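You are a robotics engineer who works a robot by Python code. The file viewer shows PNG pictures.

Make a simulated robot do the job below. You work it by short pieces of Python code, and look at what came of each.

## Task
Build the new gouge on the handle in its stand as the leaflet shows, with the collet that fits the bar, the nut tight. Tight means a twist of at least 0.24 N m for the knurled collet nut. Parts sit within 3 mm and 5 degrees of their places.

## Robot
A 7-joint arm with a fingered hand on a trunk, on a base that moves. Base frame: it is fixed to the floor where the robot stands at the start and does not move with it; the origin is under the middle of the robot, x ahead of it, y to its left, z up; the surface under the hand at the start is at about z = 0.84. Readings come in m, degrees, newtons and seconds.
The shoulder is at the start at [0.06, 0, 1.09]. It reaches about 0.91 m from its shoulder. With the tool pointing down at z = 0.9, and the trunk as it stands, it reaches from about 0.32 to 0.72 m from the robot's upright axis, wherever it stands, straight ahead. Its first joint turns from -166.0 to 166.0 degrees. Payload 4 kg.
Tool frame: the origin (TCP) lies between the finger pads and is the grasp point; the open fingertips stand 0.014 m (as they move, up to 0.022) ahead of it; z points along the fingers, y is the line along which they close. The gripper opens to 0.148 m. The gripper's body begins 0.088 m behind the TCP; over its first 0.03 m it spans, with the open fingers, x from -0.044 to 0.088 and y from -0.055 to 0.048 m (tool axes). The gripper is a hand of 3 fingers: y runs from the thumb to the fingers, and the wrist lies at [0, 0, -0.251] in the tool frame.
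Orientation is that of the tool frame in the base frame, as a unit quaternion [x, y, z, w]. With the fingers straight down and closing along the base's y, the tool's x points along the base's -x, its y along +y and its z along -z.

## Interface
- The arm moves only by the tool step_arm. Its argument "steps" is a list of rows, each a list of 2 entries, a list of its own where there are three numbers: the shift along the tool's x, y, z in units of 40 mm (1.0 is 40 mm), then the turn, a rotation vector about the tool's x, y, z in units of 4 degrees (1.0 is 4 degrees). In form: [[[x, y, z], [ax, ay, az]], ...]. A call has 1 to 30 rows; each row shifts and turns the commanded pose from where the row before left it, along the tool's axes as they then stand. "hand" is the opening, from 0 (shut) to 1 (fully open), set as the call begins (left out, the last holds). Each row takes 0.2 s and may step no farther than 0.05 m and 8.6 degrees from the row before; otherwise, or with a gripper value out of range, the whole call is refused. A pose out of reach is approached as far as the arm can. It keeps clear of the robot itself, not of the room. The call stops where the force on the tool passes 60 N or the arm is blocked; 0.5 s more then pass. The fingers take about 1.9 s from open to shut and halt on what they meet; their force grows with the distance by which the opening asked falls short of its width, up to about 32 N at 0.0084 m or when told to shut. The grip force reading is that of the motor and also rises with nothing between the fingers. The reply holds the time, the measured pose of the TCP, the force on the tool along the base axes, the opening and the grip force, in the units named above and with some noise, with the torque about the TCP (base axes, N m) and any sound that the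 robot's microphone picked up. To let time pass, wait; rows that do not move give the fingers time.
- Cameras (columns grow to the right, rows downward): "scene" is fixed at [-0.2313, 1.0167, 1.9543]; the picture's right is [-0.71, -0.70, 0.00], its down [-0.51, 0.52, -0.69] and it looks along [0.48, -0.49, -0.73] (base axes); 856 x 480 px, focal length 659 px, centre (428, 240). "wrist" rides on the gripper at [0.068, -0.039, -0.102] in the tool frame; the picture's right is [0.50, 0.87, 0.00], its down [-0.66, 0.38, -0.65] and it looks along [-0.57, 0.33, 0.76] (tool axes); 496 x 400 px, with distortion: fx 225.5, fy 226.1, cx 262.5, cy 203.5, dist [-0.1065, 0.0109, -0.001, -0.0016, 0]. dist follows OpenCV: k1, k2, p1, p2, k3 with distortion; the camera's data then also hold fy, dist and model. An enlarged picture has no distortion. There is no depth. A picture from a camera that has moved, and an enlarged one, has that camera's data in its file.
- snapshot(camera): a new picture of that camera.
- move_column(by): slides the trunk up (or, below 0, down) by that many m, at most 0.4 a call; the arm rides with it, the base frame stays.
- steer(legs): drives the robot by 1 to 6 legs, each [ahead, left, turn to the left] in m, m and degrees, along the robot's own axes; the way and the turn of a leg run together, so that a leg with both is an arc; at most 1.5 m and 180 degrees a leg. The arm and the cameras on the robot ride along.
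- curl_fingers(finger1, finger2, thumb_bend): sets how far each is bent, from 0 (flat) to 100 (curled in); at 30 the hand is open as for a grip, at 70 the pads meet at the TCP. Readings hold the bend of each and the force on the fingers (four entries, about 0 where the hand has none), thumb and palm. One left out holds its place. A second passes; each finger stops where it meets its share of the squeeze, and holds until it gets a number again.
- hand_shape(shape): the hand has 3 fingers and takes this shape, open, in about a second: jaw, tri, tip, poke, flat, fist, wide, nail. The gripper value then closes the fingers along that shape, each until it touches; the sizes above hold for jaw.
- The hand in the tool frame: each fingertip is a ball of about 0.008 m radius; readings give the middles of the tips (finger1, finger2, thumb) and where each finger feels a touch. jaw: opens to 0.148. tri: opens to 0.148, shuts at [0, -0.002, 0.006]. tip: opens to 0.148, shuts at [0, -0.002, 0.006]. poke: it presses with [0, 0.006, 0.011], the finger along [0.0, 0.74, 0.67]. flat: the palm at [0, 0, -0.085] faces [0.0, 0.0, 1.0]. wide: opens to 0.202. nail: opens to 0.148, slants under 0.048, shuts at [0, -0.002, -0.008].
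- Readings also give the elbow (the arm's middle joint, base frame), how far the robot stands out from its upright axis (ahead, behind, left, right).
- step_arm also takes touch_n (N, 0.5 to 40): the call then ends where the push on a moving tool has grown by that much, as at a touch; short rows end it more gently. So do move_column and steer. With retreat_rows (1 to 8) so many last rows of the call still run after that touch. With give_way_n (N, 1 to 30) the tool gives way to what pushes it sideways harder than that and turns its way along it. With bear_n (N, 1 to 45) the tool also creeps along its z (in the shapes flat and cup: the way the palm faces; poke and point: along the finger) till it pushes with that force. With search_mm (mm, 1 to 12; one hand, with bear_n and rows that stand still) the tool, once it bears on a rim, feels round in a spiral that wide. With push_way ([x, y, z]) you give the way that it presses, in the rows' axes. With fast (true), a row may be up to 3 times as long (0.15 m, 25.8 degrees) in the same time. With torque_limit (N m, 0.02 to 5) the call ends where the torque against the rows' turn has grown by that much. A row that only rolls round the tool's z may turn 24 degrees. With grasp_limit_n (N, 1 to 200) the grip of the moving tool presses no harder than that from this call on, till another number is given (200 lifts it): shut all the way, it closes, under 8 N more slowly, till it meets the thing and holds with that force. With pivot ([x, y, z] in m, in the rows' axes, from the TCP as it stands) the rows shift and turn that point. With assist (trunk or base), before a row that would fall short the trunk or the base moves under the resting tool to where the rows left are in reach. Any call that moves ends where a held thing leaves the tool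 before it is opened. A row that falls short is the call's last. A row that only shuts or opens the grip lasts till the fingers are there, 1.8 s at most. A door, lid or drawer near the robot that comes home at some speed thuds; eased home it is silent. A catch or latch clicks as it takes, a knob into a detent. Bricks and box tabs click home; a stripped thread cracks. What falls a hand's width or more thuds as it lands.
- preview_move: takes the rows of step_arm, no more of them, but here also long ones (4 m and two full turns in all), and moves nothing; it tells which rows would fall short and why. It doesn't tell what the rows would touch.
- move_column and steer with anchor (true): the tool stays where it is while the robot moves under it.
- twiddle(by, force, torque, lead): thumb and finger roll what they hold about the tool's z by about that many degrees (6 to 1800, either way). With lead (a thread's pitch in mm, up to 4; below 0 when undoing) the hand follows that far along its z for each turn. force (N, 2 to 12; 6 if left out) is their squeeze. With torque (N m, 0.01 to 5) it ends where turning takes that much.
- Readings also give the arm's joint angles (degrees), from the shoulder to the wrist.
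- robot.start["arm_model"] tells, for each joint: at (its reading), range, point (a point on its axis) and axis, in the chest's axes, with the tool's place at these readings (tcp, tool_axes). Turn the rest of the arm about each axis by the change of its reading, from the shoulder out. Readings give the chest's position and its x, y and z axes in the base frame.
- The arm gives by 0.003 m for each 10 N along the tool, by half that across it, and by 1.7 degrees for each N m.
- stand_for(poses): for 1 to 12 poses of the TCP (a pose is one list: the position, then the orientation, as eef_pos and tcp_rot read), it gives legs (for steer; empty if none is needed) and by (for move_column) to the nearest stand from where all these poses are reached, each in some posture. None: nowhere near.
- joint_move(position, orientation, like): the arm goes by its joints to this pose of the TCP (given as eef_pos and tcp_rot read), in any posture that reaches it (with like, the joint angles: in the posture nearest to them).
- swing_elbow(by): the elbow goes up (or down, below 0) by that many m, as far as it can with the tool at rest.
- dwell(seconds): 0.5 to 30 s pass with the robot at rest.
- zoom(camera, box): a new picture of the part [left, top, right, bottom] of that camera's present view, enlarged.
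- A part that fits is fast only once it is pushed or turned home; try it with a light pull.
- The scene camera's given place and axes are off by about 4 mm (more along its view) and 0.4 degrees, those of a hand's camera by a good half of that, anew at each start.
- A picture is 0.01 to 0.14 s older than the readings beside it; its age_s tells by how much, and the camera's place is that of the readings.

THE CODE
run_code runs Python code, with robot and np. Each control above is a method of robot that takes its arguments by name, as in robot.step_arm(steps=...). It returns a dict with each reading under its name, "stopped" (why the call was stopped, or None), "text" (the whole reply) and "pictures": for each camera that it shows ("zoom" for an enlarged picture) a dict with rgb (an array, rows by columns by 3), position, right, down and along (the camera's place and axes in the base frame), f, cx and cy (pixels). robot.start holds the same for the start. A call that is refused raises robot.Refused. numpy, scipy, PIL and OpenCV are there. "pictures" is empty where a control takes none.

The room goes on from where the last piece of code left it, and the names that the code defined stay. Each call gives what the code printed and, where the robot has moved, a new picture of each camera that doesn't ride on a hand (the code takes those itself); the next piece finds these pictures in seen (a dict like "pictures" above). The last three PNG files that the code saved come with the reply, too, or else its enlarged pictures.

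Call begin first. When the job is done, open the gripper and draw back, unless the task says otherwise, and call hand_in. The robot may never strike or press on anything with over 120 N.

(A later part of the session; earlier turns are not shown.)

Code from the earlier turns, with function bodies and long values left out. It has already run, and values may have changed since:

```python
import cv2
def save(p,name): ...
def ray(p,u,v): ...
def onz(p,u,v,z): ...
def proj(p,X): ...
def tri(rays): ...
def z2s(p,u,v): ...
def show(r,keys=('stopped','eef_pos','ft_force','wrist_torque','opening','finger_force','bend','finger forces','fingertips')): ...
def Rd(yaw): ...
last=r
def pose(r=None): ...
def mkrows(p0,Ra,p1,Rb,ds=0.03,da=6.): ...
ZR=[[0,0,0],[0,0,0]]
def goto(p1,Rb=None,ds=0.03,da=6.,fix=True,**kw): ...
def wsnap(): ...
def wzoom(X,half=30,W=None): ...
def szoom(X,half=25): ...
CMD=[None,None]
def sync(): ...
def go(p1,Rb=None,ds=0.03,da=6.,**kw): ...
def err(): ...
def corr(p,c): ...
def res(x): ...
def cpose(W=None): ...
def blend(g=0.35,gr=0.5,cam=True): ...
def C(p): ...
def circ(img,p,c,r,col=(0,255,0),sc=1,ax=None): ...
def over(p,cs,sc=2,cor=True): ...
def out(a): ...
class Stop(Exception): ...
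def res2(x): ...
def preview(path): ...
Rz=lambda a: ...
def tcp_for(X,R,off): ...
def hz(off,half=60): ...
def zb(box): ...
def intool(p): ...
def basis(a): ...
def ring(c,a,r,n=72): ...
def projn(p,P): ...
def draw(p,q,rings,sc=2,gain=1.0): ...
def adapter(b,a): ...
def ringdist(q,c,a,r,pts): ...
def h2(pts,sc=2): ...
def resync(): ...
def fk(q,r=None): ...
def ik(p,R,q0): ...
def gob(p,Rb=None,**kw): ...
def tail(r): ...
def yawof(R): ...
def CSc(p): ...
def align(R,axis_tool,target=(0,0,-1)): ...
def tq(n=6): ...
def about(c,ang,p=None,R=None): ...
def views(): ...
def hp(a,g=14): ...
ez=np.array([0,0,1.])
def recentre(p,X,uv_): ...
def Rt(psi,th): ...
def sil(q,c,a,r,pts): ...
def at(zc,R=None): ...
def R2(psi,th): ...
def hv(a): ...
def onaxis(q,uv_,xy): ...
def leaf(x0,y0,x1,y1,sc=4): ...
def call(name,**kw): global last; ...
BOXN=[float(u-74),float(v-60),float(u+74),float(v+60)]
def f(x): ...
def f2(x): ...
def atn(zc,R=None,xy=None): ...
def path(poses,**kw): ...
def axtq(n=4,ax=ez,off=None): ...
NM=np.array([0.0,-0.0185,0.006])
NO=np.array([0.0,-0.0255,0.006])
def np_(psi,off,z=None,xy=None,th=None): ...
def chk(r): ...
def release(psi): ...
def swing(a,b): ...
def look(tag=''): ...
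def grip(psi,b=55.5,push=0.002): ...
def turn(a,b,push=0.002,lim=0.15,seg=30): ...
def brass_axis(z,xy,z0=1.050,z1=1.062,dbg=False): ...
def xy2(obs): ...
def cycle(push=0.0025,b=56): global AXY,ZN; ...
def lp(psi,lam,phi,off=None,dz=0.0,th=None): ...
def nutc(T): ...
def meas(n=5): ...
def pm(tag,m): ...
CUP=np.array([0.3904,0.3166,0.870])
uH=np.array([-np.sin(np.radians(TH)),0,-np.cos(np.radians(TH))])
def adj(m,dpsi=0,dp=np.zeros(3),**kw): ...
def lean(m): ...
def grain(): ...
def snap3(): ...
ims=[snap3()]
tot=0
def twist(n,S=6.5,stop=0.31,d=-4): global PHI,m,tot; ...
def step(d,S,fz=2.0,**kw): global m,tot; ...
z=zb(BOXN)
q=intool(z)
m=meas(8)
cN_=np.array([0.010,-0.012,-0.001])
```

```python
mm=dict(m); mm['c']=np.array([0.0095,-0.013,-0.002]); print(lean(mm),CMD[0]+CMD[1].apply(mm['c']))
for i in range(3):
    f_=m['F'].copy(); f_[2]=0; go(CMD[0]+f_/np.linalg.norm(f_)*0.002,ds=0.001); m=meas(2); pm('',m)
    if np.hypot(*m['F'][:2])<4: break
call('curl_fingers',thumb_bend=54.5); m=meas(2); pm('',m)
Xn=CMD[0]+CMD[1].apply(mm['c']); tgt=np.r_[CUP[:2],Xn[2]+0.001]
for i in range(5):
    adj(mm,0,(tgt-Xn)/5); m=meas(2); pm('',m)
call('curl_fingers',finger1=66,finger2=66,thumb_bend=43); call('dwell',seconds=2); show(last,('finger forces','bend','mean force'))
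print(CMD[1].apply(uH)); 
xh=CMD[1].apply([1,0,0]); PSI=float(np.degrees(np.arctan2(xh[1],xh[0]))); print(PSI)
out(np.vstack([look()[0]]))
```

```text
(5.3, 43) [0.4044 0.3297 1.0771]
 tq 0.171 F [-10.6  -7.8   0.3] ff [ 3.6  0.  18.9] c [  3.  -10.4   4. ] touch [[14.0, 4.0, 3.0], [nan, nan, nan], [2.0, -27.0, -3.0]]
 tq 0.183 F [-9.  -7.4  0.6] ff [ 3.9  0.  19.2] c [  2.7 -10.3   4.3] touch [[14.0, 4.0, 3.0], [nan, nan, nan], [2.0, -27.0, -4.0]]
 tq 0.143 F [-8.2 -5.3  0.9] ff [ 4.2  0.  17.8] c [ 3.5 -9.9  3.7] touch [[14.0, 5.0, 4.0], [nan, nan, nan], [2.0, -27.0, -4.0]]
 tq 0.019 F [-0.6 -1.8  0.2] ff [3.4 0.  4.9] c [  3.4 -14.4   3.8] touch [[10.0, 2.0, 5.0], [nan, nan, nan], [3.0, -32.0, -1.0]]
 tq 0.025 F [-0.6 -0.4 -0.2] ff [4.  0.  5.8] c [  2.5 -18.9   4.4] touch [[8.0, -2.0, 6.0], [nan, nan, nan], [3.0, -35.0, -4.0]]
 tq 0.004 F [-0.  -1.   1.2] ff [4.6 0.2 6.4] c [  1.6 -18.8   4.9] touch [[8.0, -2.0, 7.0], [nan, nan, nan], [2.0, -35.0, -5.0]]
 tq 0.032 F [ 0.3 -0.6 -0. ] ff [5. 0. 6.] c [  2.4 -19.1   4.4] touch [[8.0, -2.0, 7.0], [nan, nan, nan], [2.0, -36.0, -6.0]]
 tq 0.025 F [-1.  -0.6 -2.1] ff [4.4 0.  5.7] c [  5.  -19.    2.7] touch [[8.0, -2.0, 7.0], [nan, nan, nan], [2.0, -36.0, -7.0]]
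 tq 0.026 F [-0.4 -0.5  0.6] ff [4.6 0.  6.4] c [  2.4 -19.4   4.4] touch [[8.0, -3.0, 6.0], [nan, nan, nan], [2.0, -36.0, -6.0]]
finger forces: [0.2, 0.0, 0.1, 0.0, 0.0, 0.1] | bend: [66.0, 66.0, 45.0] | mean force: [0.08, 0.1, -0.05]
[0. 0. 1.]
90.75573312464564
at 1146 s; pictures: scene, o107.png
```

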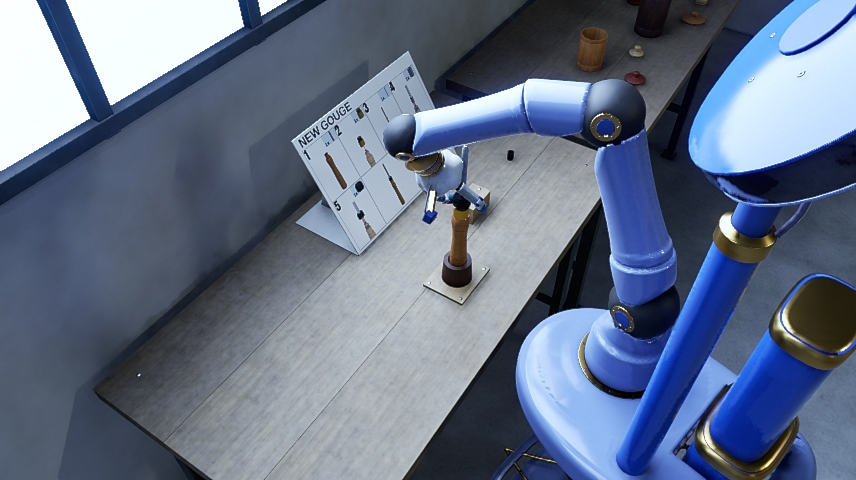

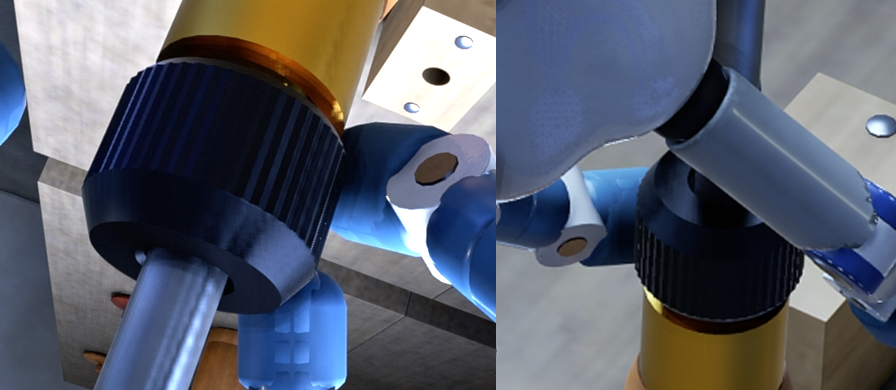

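```python
gob(CMD[0]+CMD[1].apply([0,0.004,0])+[0,0,0.002],ds=0.002); show(last,('finger forces',))
gob(CMD[0]+hv(PSI)*0.05,ds=0.005,touch_n=2.5); show(last,('finger forces','joint angles','elbow'))
TH=38; uH=np.array([-np.sin(np.radians(TH)),0,-np.cos(np.radians(TH))])
views_=[]
for ps in (95,135,180):
    gob(tcp_for(np.r_[CUP[:2],1.085]+hv(ps)*0.06,Rt(ps,TH),NO),Rt(ps,TH),da=4,ds=0.01)
    W=wsnap(); views_.append((wzoom([CUP[0],CUP[1],1.07],40,W),wzoom([CUP[0],CUP[1],0.89],36,W)))
print(last['joint angles'],last['elbow'])
c=xy2([brass_axis(v[0],CUP[:2]) for v in views_]); print(c)
zs=szoom([CUP[0],CUP[1],0.89],28)
out(np.hstack([draw(zs,CSc(zs),[(np.r_[CUP[:2],0.897],ez,0.030),(np.r_[CUP[:2],0.897],ez,0.023)],sc=2)[:,400:1300],cv2.resize(szoom([CUP[0],CUP[1],1.10],60)['rgb'][:,278:578],None,fx=2,fy=2,interpolation=cv2.INTER_CUBIC)]))
out(np.vstack([np.hstack([v[0]['rgb'][:390] for v in views_]),np.hstack([cv2.resize(v[1]['rgb'],(496,390)) for v in views_])]))
```

```text
finger forces: [0.1, 0.0, 0.0, 0.1, 0.0, 0.3]
finger forces: [0.1, 0.1, 0.0, 0.1, 0.0, 0.0] | joint angles: [1.5, 22.5, 35.0, 95.6, -40.0, 87.6, 42.3] | elbow: [0.1548, 0.3162, 1.389]
[-15.5, -26.5, -1.0, 144.8, -21.5, 26.3, -59.4] [-0.1174, 0.2648, 1.4118]
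[0.389 0.318]
at 1157 s; pictures: scene, o108.png, o109.png
```

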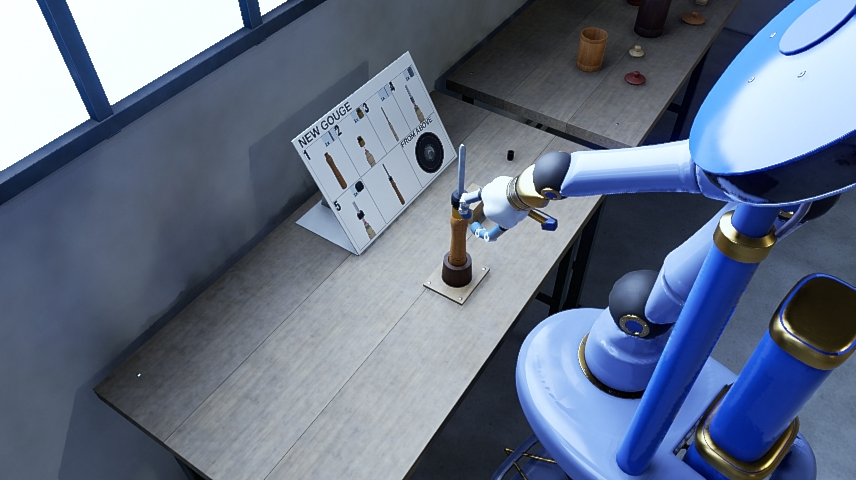

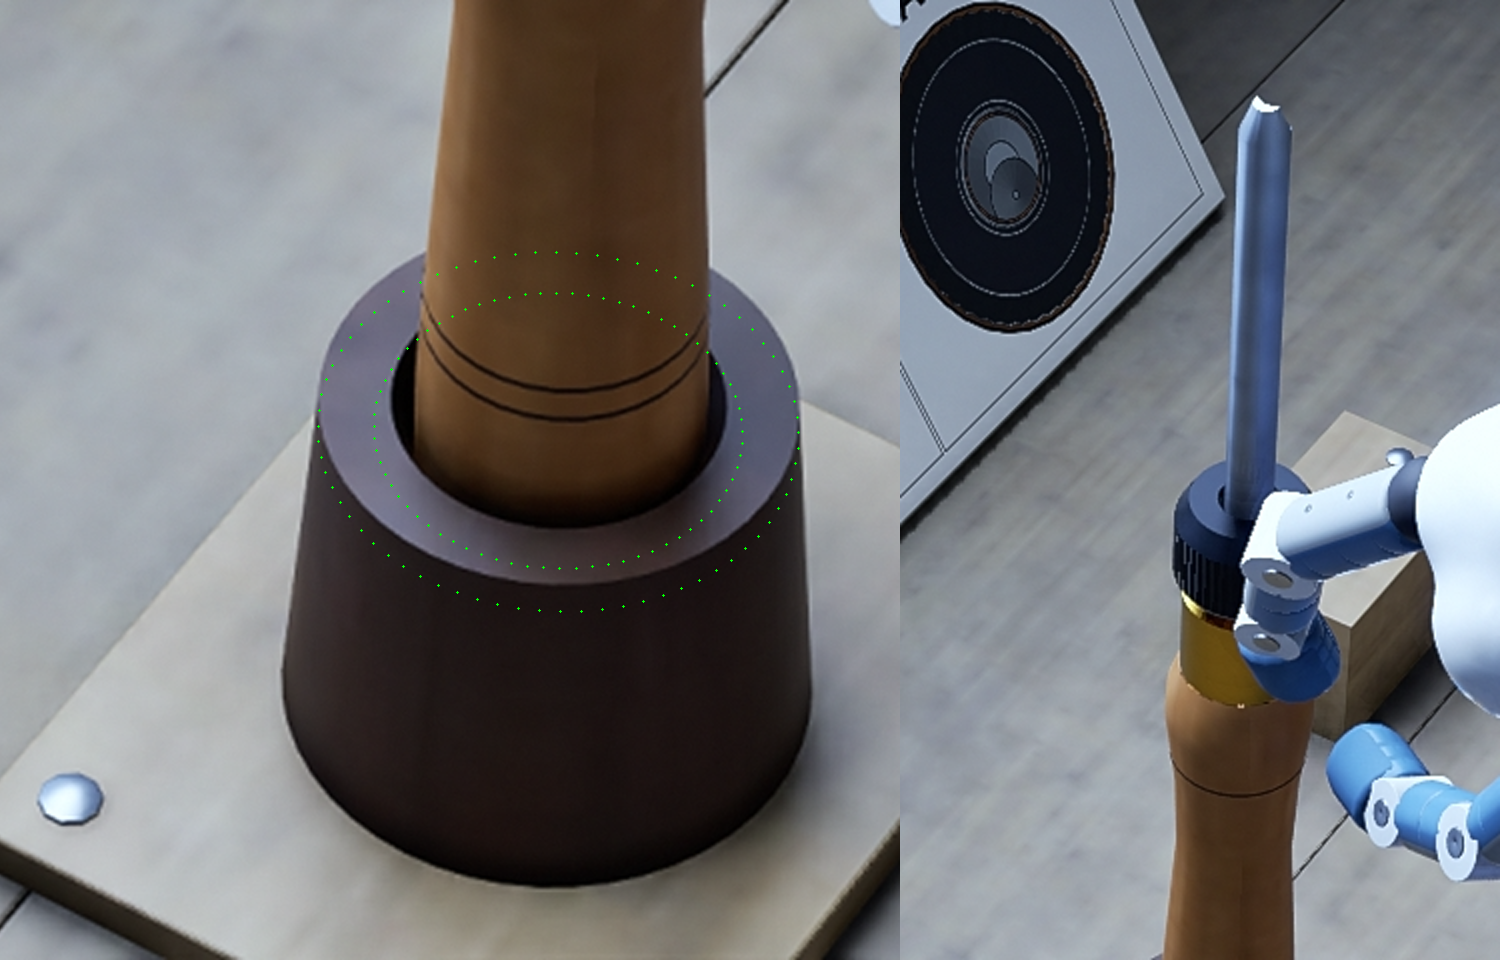

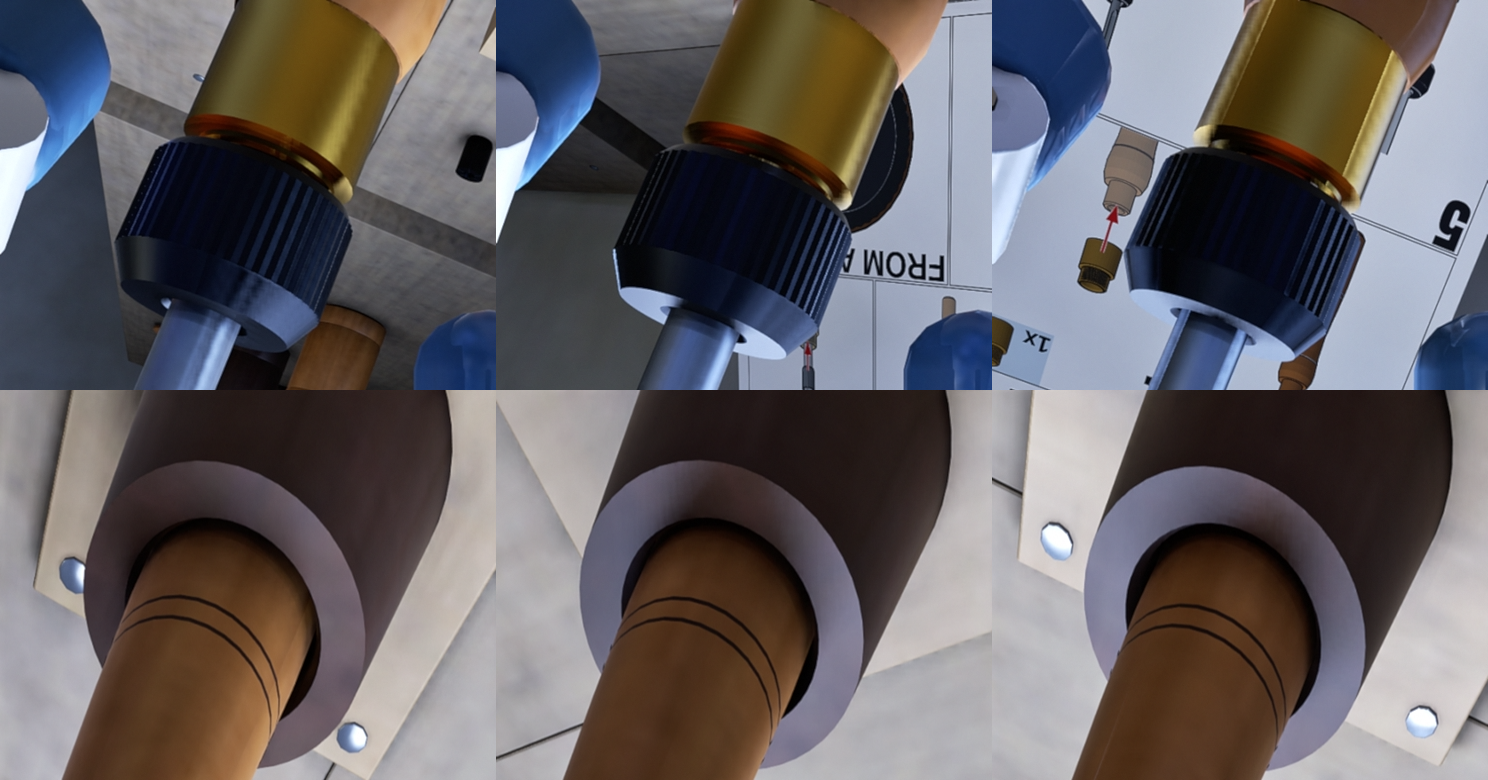

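```python
CUP=np.array([0.3900,0.3170,0.875]); AXY=c.copy(); ZN=1.0800; PSI=172
call('step_arm',steps=[ZR],grasp_limit_n=32)
call('curl_fingers',finger1=69.5,finger2=69.5,thumb_bend=43)
gob(*np_(PSI,NO+[-0.04*np.cos(np.radians(TH)),0,0.04*np.sin(np.radians(TH))]),ds=0.008,touch_n=3)
gob(*np_(PSI,NO),ds=0.005,touch_n=3); print(last['joint angles'])
chk(path([np_(PSI,NM+[0,-0.002,0])]))
call('curl_fingers',thumb_bend=50); call('curl_fingers',thumb_bend=54); m=meas(3); pm('',m)
for f_,t_ in ((71,57),(72,60)):
    call('curl_fingers',finger1=f_,finger2=f_,thumb_bend=t_); m=meas(3); pm((f_,t_,last['bend'],lean(m)),m)
PHI=72
def toward(m,lam):
    Xn=CMD[0]+CMD[1].apply(m['c']); L=np.linalg.norm(Xn-CUP)
    return CUP+L*(np.sin(np.radians(lam))*hv(PHI)+np.cos(np.radians(lam))*ez)-Xn
for lam in (3.5,4.5,5.2,5.7,6.1,6.5,6.9):
    adj(m,0,toward(m,lam)); m=meas(3); pm(lean(m),m)
    if np.hypot(*m['F'][:2])>7 or m['ff'][2]<3: break
ims=[snap3()]; out(ims[0])
```

```text
[-4.8, -13.5, 9.2, 136.1, -28.4, 24.3, -45.1]
 tq 0.008 F [-0.1 -0.1 -0.2] ff [ 4.5  7.2 12.1] c [ -1.6 -16.9   7.3] touch [[7.0, -1.0, 7.0], [-9.0, -0.0, 6.0], [-1.0, -34.0, 6.0]]
(71, 57, [68.0, 69.0, 57.0], (2.5, 74)) tq -0.002 F [ 0.2 -0.1  1.4] ff [13.9  9.8 19.8] c [ -1.8 -12.6   7.4] touch [[7.0, 4.0, 11.0], [-8.0, 3.0, 12.0], [-0.0, -30.0, 8.0]]
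(72, 60, [68.0, 69.0, 58.0], (2.5, 72)) tq -0.004 F [-0.2  0.1  1. ] ff [16.1 14.7 30.1] c [ -2.  -12.6   7.6] touch [[7.0, 4.0, 12.0], [-8.0, 3.0, 13.0], [-0.0, -30.0, 8.0]]
(3.4, 71) tq 0.042 F [-0.4  0.   2.9] ff [16.2 14.6 29.8] c [ -2.1 -12.8   7.6] touch [[7.0, 4.0, 12.0], [-9.0, 2.0, 14.0], [-1.0, -31.0, 8.0]]
(4.5, 74) tq 0.040 F [-1.7 -1.9  3. ] ff [14.7 15.2 30.5] c [ -1.7 -12.9   7.4] touch [[6.0, 4.0, 12.0], [-9.0, 2.0, 13.0], [-1.0, -31.0, 8.0]]
(5.1, 70) tq 0.034 F [-3.5 -2.3  3.6] ff [14.2 16.3 30.9] c [ -2.2 -13.4   7.7] touch [[6.0, 4.0, 12.0], [-9.0, 2.0, 13.0], [-0.0, -31.0, 8.0]]
(5.5, 71) tq 0.031 F [-5.2 -4.1  3.3] ff [14.3 15.4 32. ] c [ -2.3 -14.2   7.8] touch [[6.0, 2.0, 12.0], [-9.0, 1.0, 13.0], [-1.0, -31.0, 8.0]]
(6.0, 76) tq 0.029 F [-6.2 -4.7  3.7] ff [13.7 16.9 32.9] c [ -1.1 -14.4   6.9] touch [[6.0, 3.0, 12.0], [-9.0, -0.0, 13.0], [-1.0, -32.0, 8.0]]
at 1178 s; pictures: scene, o110.png
```

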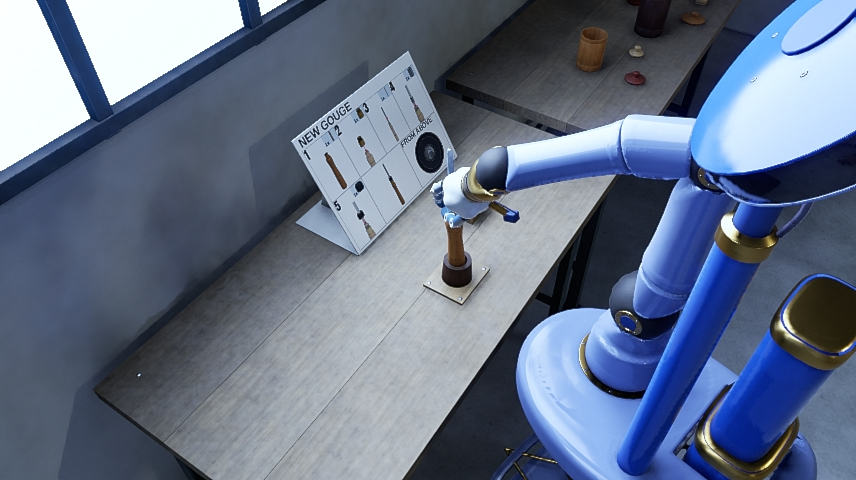

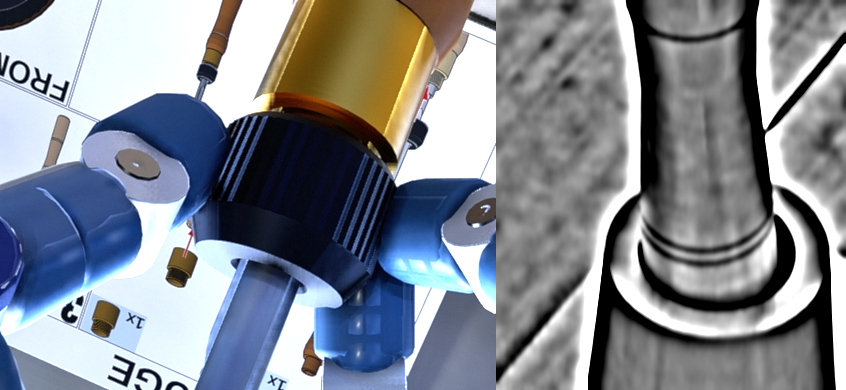

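```python
tot=0; log=[]
def step(d,S,fz=3.0,n=4):
    global m,tot
    Sn=np.hypot(*m['F'][:2]); dirn=-m['F'][:2]/max(Sn,1e-6)
    dp=np.r_[dirn,0]*np.clip((S-Sn)*0.0003,-0.0005,0.0009)+ez*np.clip((m['F'][2]-fz)*0.00015,-0.0004,0.0004)
    c0=m['c'].copy(); r=adj(m,d,dp); tot+=d; m=meas(n); pm((tot,lean(m)),m); log.append((tot,m))
    return not(r['stopped'] or m['ff'][2]<6 or m['ff'][:2].min()<1 or np.isnan(m['touch']).any() or abs(m['c'][0])>0.006)
for i in range(8):
    if not step(-4,10) or m['tq']>0.31: break
ims.append(snap3()); out(np.vstack(ims[-2:])); print(last['joint angles'])
```

```text
(-4, (5.9, 75)) tq 0.131 F [-7.4 -5.8  4.5] ff [16.6 17.  33.6] c [ -1.1 -15.1   6.8] touch [[7.0, 2.0, 13.0], [-9.0, -1.0, 13.0], [-1.0, -33.0, 8.0]]
(-8, (5.7, 72)) tq 0.191 F [-6.6 -6.8  4.3] ff [15.8 16.7 31.9] c [ -1.9 -16.1   7.5] touch [[7.0, 1.0, 13.0], [-9.0, -1.0, 12.0], [-0.0, -34.0, 8.0]]
(-12, (5.8, 71)) tq 0.218 F [-6.8 -5.6  3.2] ff [15.4 17.2 31. ] c [ -2.  -15.7   7.5] touch [[7.0, 1.0, 13.0], [-9.0, -0.0, 12.0], [-0.0, -33.0, 8.0]]
(-16, (5.8, 68)) tq 0.235 F [-5.9 -5.6  3.3] ff [15.  17.2 30.9] c [ -2.7 -16.    8.1] touch [[7.0, 1.0, 13.0], [-9.0, -0.0, 12.0], [-0.0, -33.0, 8.0]]
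(-20, (6.0, 67)) tq 0.218 F [-6.7 -5.2  3.6] ff [15.5 17.2 30.9] c [ -2.9 -15.8   8.2] touch [[8.0, 1.0, 13.0], [-8.0, 0.0, 12.0], [-0.0, -33.0, 8.0]]
(-24, (6.1, 72)) tq 0.224 F [-8.4 -6.7  3.5] ff [15.1 16.6 32.4] c [ -1.3 -16.3   7. ] touch [[8.0, 1.0, 13.0], [-8.0, -1.0, 12.0], [0.0, -34.0, 8.0]]
(-28, (6.0, 73)) tq 0.219 F [-7.  -6.5  0.8] ff [16.4 13.4 31.8] c [ -1.1 -16.4   6.9] touch [[8.0, 1.0, 13.0], [-8.0, -1.0, 13.0], [-0.0, -34.0, 8.0]]
(-32, (6.0, 70)) tq 0.217 F [-6.8 -7.4  3.4] ff [15.  13.4 31.9] c [ -1.8 -16.5   7.4] touch [[7.0, 1.0, 13.0], [-8.0, -1.0, 13.0], [0.0, -34.0, 8.0]]
[-4.2, 3.9, 27.3, 120.7, -50.8, 58.6, 8.2]
at 1194 s; pictures: scene, o111.png
```

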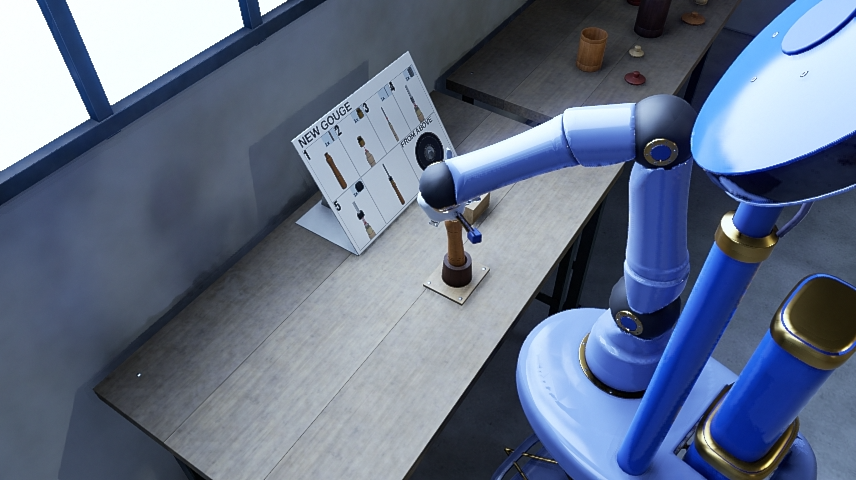

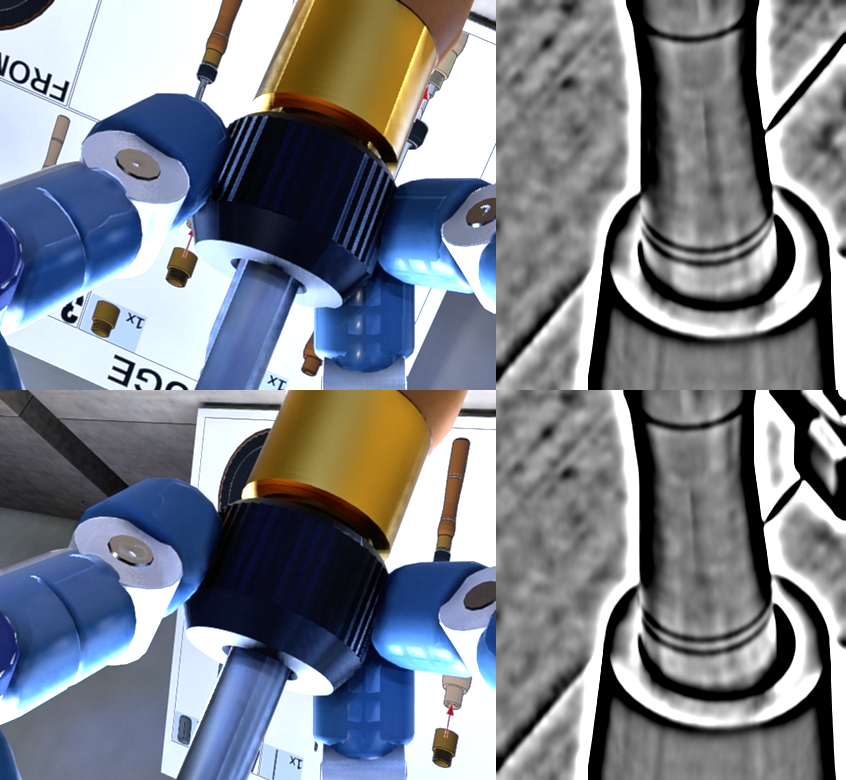

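```python
for i in range(8):
    if not step(0,15.5,n=3) or np.hypot(*m['F'][:2])>14.3: break
print('twist')
for i in range(6):
    if not step(-4,15.5) or m['tq']>0.33: break
ims.append(snap3()); out(np.vstack(ims[-2:])); print(last['joint angles'])
```

```text
(-32, (6.3, 70)) tq 0.151 F [-6.2 -7.5  4.1] ff [14.5 12.6 32. ] c [ -1.5 -16.3   7.2] touch [[7.0, 1.0, 13.0], [-8.0, -1.0, 13.0], [-0.0, -34.0, 8.0]]
(-32, (6.5, 69)) tq 0.107 F [-8.9 -8.9  3.6] ff [13.4 12.  33.3] c [ -1.6 -16.4   7.3] touch [[7.0, 1.0, 13.0], [-8.0, -1.0, 13.0], [-0.0, -34.0, 8.0]]
(-32, (6.6, 68)) tq 0.082 F [-9.6 -8.3  3.9] ff [13.1 11.5 33.6] c [ -1.8 -16.4   7.4] touch [[7.0, 1.0, 13.0], [-8.0, -1.0, 14.0], [0.0, -34.0, 8.0]]
(-32, (6.9, 68)) tq 0.061 F [-9.4 -9.5  4.1] ff [12.5 11.6 34. ] c [ -1.6 -16.4   7.2] touch [[7.0, 1.0, 13.0], [-8.0, -2.0, 14.0], [0.0, -34.0, 8.0]]
(-32, (7.1, 69)) tq 0.013 F [ -9.6 -10.2   0.8] ff [12.3 11.5 34. ] c [ -0.9 -16.5   6.7] touch [[7.0, 1.0, 13.0], [-8.0, -2.0, 13.0], [-1.0, -34.0, 8.0]]
(-32, (7.2, 66)) tq 0.050 F [-9.5 -9.9  3.3] ff [12.  11.2 34.4] c [ -2.  -16.3   7.6] touch [[7.0, 1.0, 13.0], [-9.0, -2.0, 14.0], [-0.0, -34.0, 8.0]]
(-32, (7.4, 66)) tq -0.018 F [ -9.7 -10.4   1.6] ff [11.1 11.5 34.5] c [ -1.7 -16.1   7.3] touch [[7.0, 1.0, 13.0], [-9.0, -2.0, 14.0], [0.0, -34.0, 8.0]]
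(-32, (7.2, 64)) tq 0.024 F [-10.6 -11.8   0.8] ff [10.8 11.1 34.7] c [ -2.5 -17.    8. ] touch [[6.0, -0.0, 13.0], [-9.0, -2.0, 14.0], [-0.0, -35.0, 8.0]]
twist
(-36, (7.2, 66)) tq 0.141 F [-9.6 -9.9  1.1] ff [12.6 12.8 33.6] c [ -1.8 -17.1   7.4] touch [[7.0, 0.0, 13.0], [-9.0, -2.0, 13.0], [0.0, -35.0, 8.0]]
(-40, (7.0, 66)) tq 0.181 F [-10.5  -9.9   3.4] ff [14.4 11.  34.4] c [ -2.  -18.3   7.6] touch [[7.0, -1.0, 13.0], [-8.0, -3.0, 13.0], [0.0, -36.0, 9.0]]
(-44, (7.2, 65)) tq 0.206 F [-10.3  -9.    0.9] ff [14.8 11.6 33.8] c [ -2.  -18.    7.6] touch [[7.0, -1.0, 13.0], [-8.0, -2.0, 13.0], [-0.0, -36.0, 9.0]]
(-48, (7.3, 65)) tq 0.196 F [-10.1 -11.    4.2] ff [13.3 11.3 34. ] c [ -2.  -18.1   7.5] touch [[7.0, -1.0, 13.0], [-8.0, -3.0, 13.0], [0.0, -36.0, 9.0]]
(-52, (7.3, 64)) tq 0.280 F [-10.  -11.2   4.1] ff [13.6 11.1 34.3] c [ -2.4 -18.    7.9] touch [[8.0, -1.0, 13.0], [-8.0, -2.0, 13.0], [0.0, -36.0, 8.0]]
(-56, (7.4, 64)) tq 0.304 F [ -8.6 -10.2   4.6] ff [13.5 12.  33.6] c [ -2.1 -18.    7.7] touch [[7.0, -1.0, 13.0], [-8.0, -2.0, 13.0], [-0.0, -36.0, 8.0]]
[-7.1, 17.7, 28.0, 105.6, -50.2, 79.6, 25.8]
at 1216 s; pictures: scene, o112.png
```

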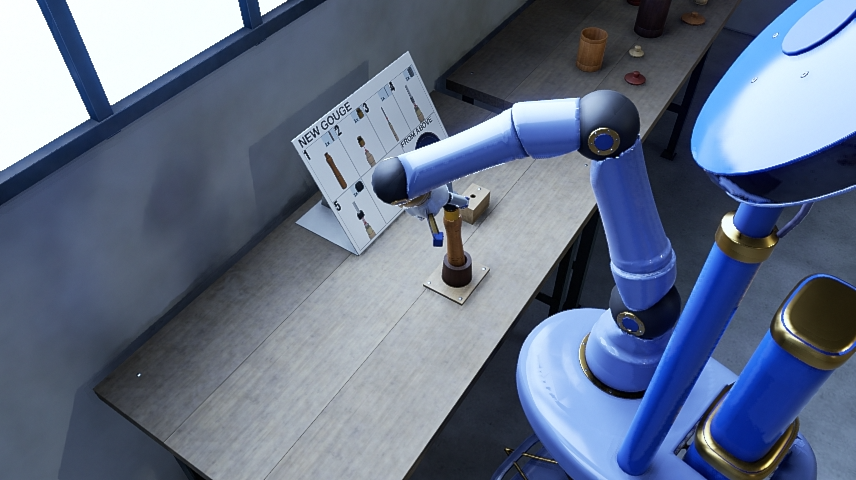

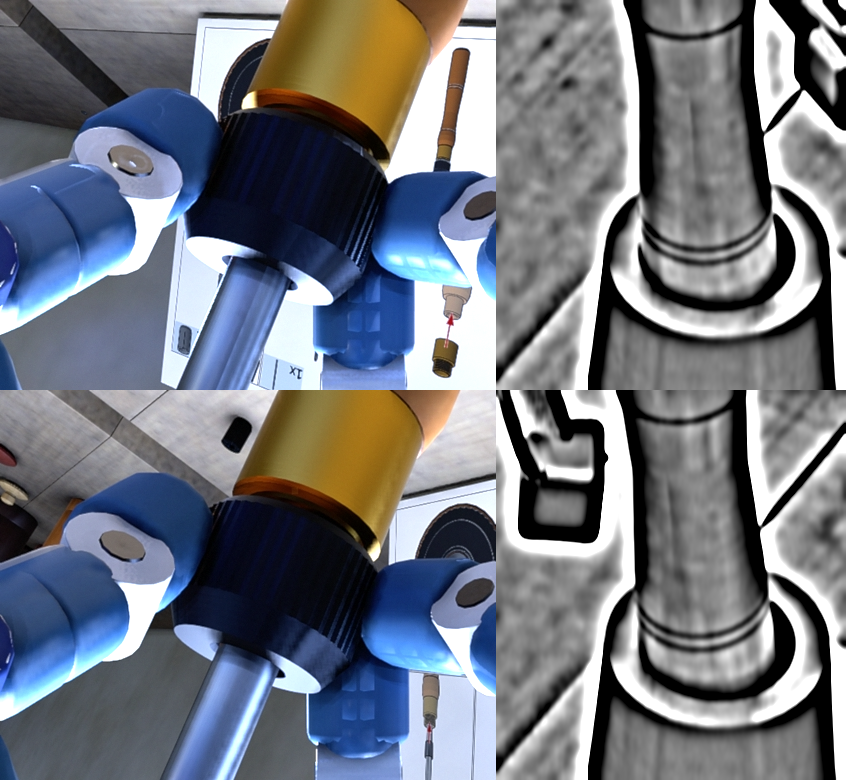

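```python
m=meas(12); pm('hold',m)
for i in range(4):
    if not step(-3,16,n=6) or m['tq']>0.345: break
z=zb(BOXN); q=intool(z); m=meas(12); pm('hold',m); print(m['T'],m['F'],m['tips'])
cc_=m['c']
out(draw(z,q,[(cc_+uH*0.0115,uH,0.0145),(cc_-uH*0.017,uH,0.015),(cc_+uH*0.0055,uH,0.0178)],gain=2.0))
ims.append(snap3()); out(np.vstack(ims[-2:]))
```

```text
hold tq 0.206 F [ -7.6 -10.7   4.3] ff [12.1 11.3 32.4] c [ -2.7 -17.9   8.1] touch [[7.0, -1.0, 13.0], [-8.0, -2.0, 13.0], [-0.0, -36.0, 8.0]]
(-59, (7.4, 63)) tq 0.318 F [ -8.5 -11.9   1.6] ff [13.  10.7 32.7] c [ -2.8 -18.1   8.2] touch [[7.0, -1.0, 13.0], [-8.0, -2.0, 13.0], [-0.0, -36.0, 8.0]]
(-62, (7.5, 63)) tq 0.280 F [-10.1 -12.9   4.4] ff [11.6 11.4 34.1] c [ -2.8 -18.2   8.2] touch [[7.0, -1.0, 13.0], [-8.0, -2.0, 14.0], [-0.0, -36.0, 8.0]]
(-65, (7.5, 62)) tq 0.328 F [-10.4 -11.7   1.5] ff [12.8 11.3 33.7] c [ -3.  -18.    8.3] touch [[7.0, -1.0, 13.0], [-8.0, -2.0, 14.0], [0.0, -36.0, 8.0]]
(-68, (7.5, 62)) tq 0.319 F [ -9.5 -10.3   2. ] ff [13.8 10.9 33.2] c [ -3.  -17.8   8.4] touch [[7.0, -1.0, 13.0], [-8.0, -2.0, 14.0], [-0.0, -36.0, 8.0]]
hold tq 0.254 F [ -9.6 -11.4   1.7] ff [12.5 10.6 32.7] c [ -3.  -18.1   8.3] touch [[7.0, -1.0, 13.0], [-8.0, -2.0, 14.0], [0.0, -36.0, 8.0]]
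[0.0183 0.0442 0.3192] [ -9.6167 -11.4      1.7   ] [[ 0.0071  0.0037  0.005 ]
 [-0.0063  0.0022  0.0061]
 [-0.0008 -0.0396  0.0091]]
at 1233 s; pictures: scene, o113.png, o114.png
```

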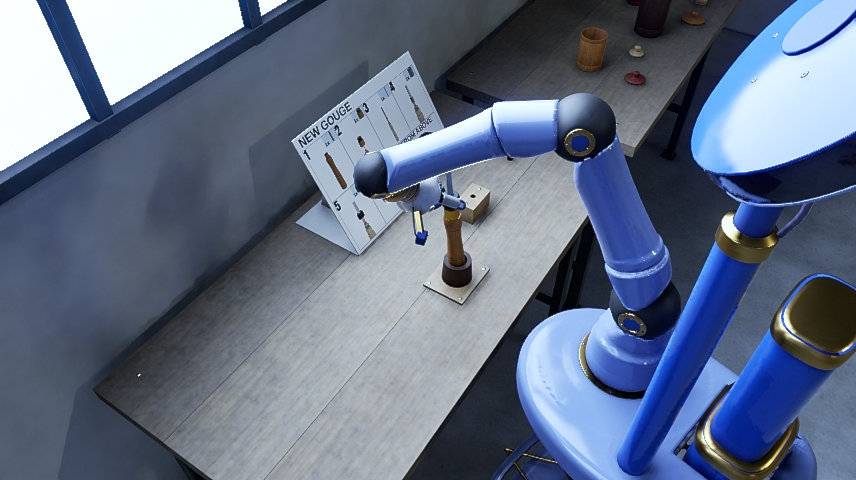

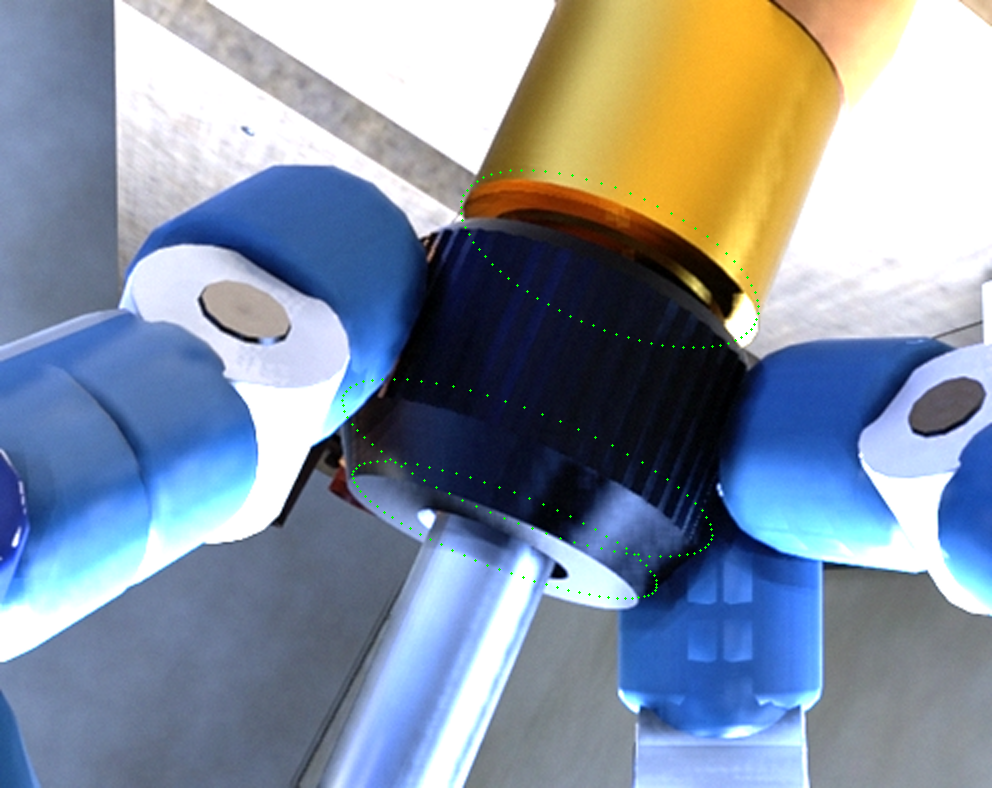

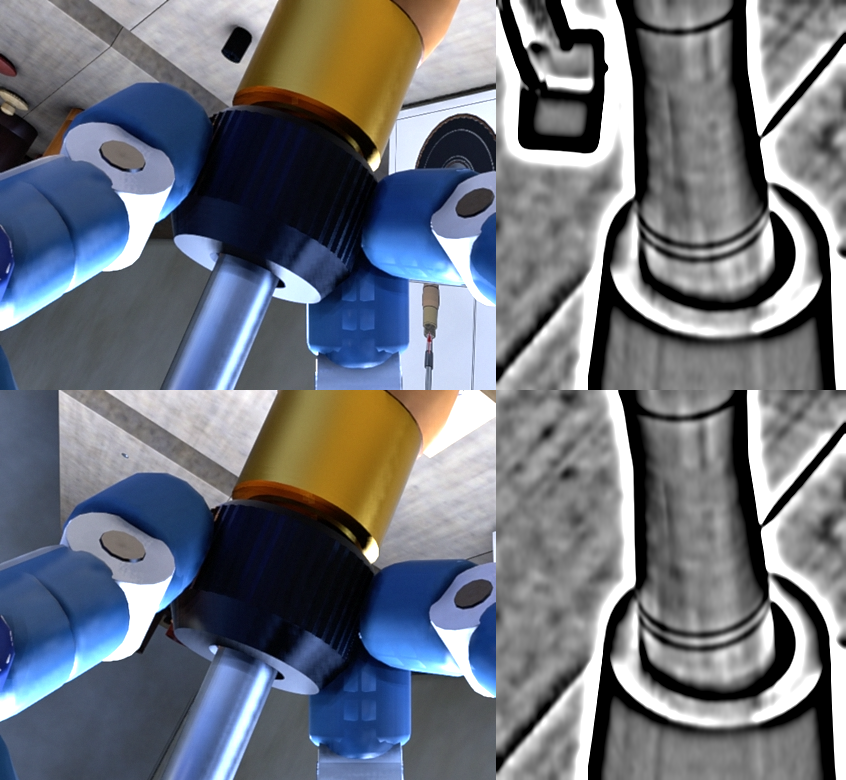

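```python
def hires():
    a=np.mean([zb(BOXN)['rgb'].astype(np.float32) for i in range(2)],0)[:390]
    g=hp(np.ascontiguousarray(szoom([0.40,0.335,0.96],22)['rgb'][50:440,250:600]))
    return np.hstack([np.clip(a*2.2,0,255).astype(np.uint8),np.dstack([g]*3)])
h0=hires()
for i in range(5):
    m=meas(8); print(last['time_s'],'%.3f'%m['tq'],m['F'].round(1),m['ff'].round(1)); call('dwell',seconds=2)
h1=hires(); out(np.vstack([h0,h1]))
```

```text
1235.5 0.209 [ -9.5 -11.4   1.6] [11.9 10.6 32.3]
1239.9 0.209 [ -9.6 -12.2   2.1] [11.  10.4 32. ]
1244.3 0.207 [ -9.6 -12.3   2. ] [11.  10.4 32. ]
1248.7 0.198 [ -9.4 -12.1   2. ] [11.  10.4 32. ]
1253.1 0.202 [ -9.9 -12.4   2. ] [11.  10.4 32. ]
at 1255 s; pictures: scene, o115.png
```

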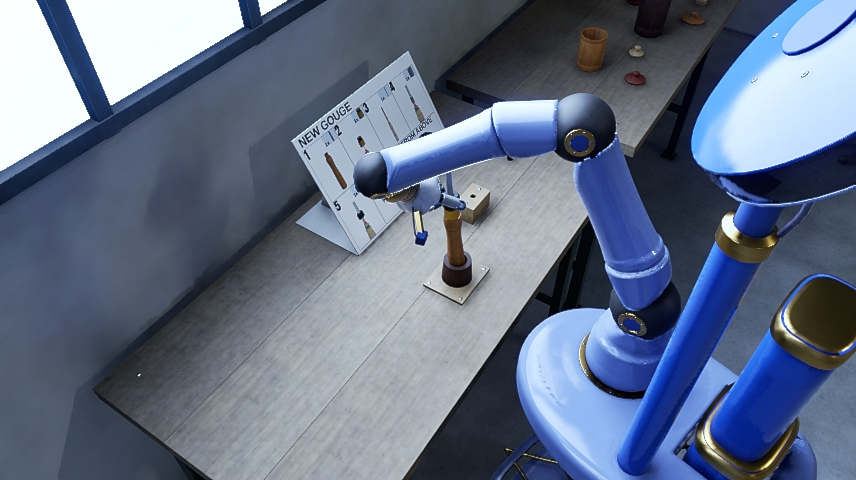

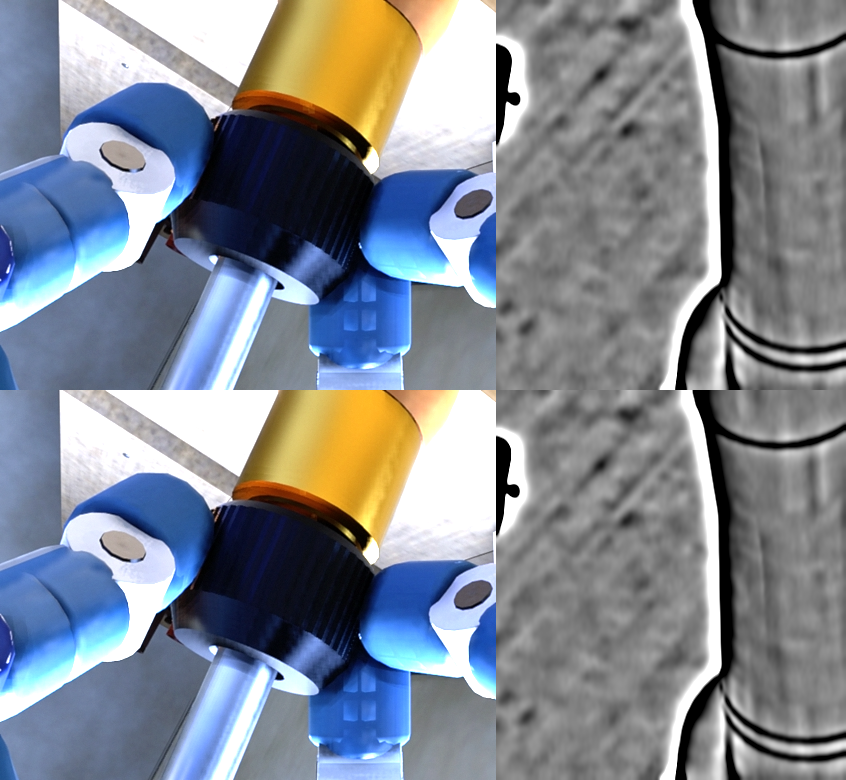

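```python
def upright():
    global m,PHI
    l,az=lean(m); PHI=az
    for lam in list(np.arange(l-0.6,4.0,-0.6))+[3,2,1,0]:
        Xn=CMD[0]+CMD[1].apply(m['c']); a=(Xn-CUP)/np.linalg.norm(Xn-CUP)
        adj(m,0,toward(m,lam)+a*np.clip((m['F'][2]-1.5)*0.0002,-0.0006,0.0006)); m=meas(2); print(lean(m),'%.3f'%m['tq'],m['F'].round(1),m['ff'].round(1))
def letgo():
    global PSI,AXY
    call('curl_fingers',finger1=69.5,finger2=69.5,thumb_bend=54); call('step_arm',steps=[ZR]*2)
    call('curl_fingers',thumb_bend=43); call('dwell',seconds=1.0)
    gob(CMD[0]+CMD[1].apply([0,0.007,0]),ds=0.002); call('dwell',seconds=1.0); show(last,('finger forces','bend','mean force'))
    xh=CMD[1].apply([1,0,0]); PSI=float(np.degrees(np.arctan2(xh[1],xh[0]))); print(PSI,CMD[0]+CMD[1].apply(NO))
upright(); letgo()
im,z1,_=look(); o1=brass_axis(z1,CUP[:2]); print(o1[0]+o1[1]*o1[2]); out(im)
```

```text
(6.9, 60) 0.232 [-8.4 -8.8  1.6] [11.8 11.  30.4]
(6.3, 63) 0.231 [-7.8 -8.5  1.6] [11.6 11.9 29.8]
(6.2, 63) 0.187 [-6.1 -5.6 -0.2] [13.9 12.4 29. ]
(5.4, 59) 0.219 [-3.  -1.5  0.8] [15.6 14.3 28. ]
(4.9, 56) 0.139 [-1.2 -0.2  0.6] [14.2 15.2 27. ]
(3.1, 54) 0.015 [ 0.7 -0.1  1.4] [12.4 15.6 26.6]
(2.0, 62) 0.002 [ 0.4 -0.4  0. ] [12.5 16.2 26.2]
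(0.9, 48) 0.020 [ 0.  -0.4  0.5] [13.  15.2 26.4]
(0.1, -139) 0.011 [0.4 0.1 0.5] [13.1 15.8 26.1]
finger forces: [0.1, 0.3, 0.1, 0.0, 0.0, 0.0] | bend: [69.0, 69.0, 44.0] | mean force: [0.39, -0.24, -0.35]
104.12517062728685 [0.383  0.3207 1.0805]
[0.3923 0.3127]
at 1274 s; pictures: scene, o116.png
```

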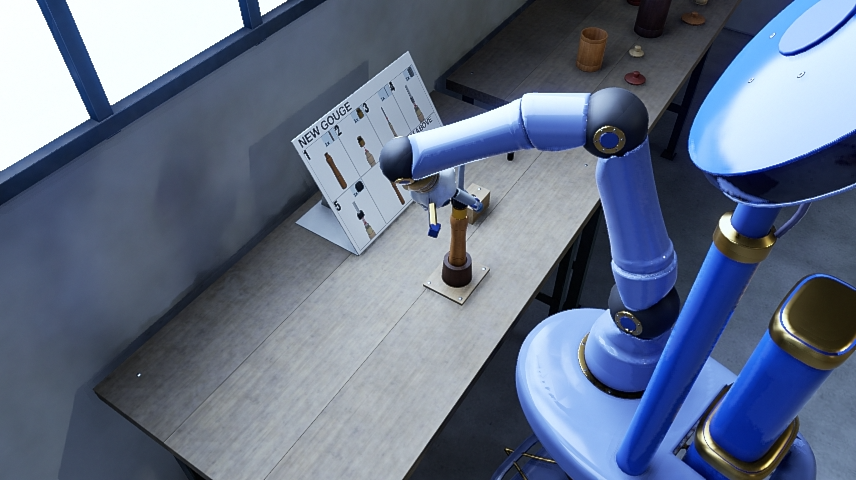

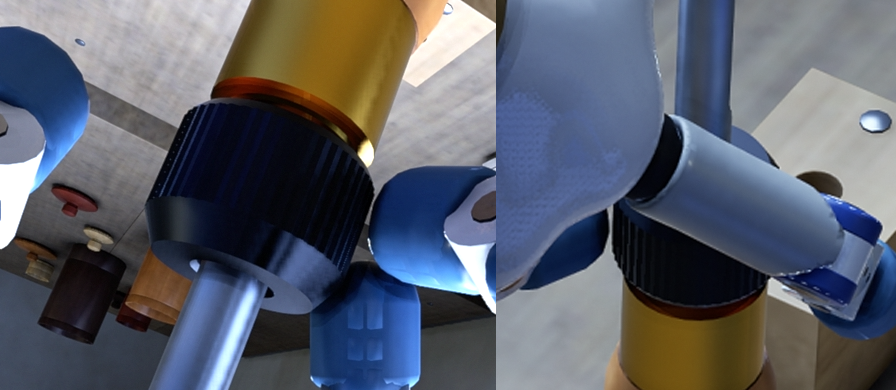

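```python
AXY=np.array([0.3895,0.3165]); NO=np.array([0,-0.0265,0.006])
gob(*np_(PSI,NO),ds=0.002); show(last,('finger forces',))
im,z1,_=look(); o1=brass_axis(z1,AXY); AXY0=AXY.copy()
swing(PSI,140); im,z2,_=look(); o2=brass_axis(z2,AXY); AXY=xy2([o1,o2]); print(AXY); chk(path([np_(140,NO)]))
swing(140,178); show(last,('finger forces','joint angles')); im,z3,_=look(); o3=brass_axis(z3,AXY); AXY=xy2([o1,o2,o3]); print(AXY)
W=wsnap(); zf=wzoom(np.r_[AXY,1.105],45,W)
out(np.hstack([np.clip(zf['rgb'][:390]*1.3,0,255).astype(np.uint8),im[:,:496],szoom(np.r_[AXY,1.2],16)['rgb'][50:440,280:680]]))
```

```text
finger forces: [0.0, 0.0, 0.1, 0.1, 0.1, 0.0]
[0.3866 0.329 ]
finger forces: [0.0, 0.0, 0.0, 0.1, 0.3, 0.1] | joint angles: [-9.2, -14.5, 5.0, 137.3, -24.5, 21.8, -53.4]
[0.3926 0.3191]
at 1281 s; pictures: scene, o117.png
```

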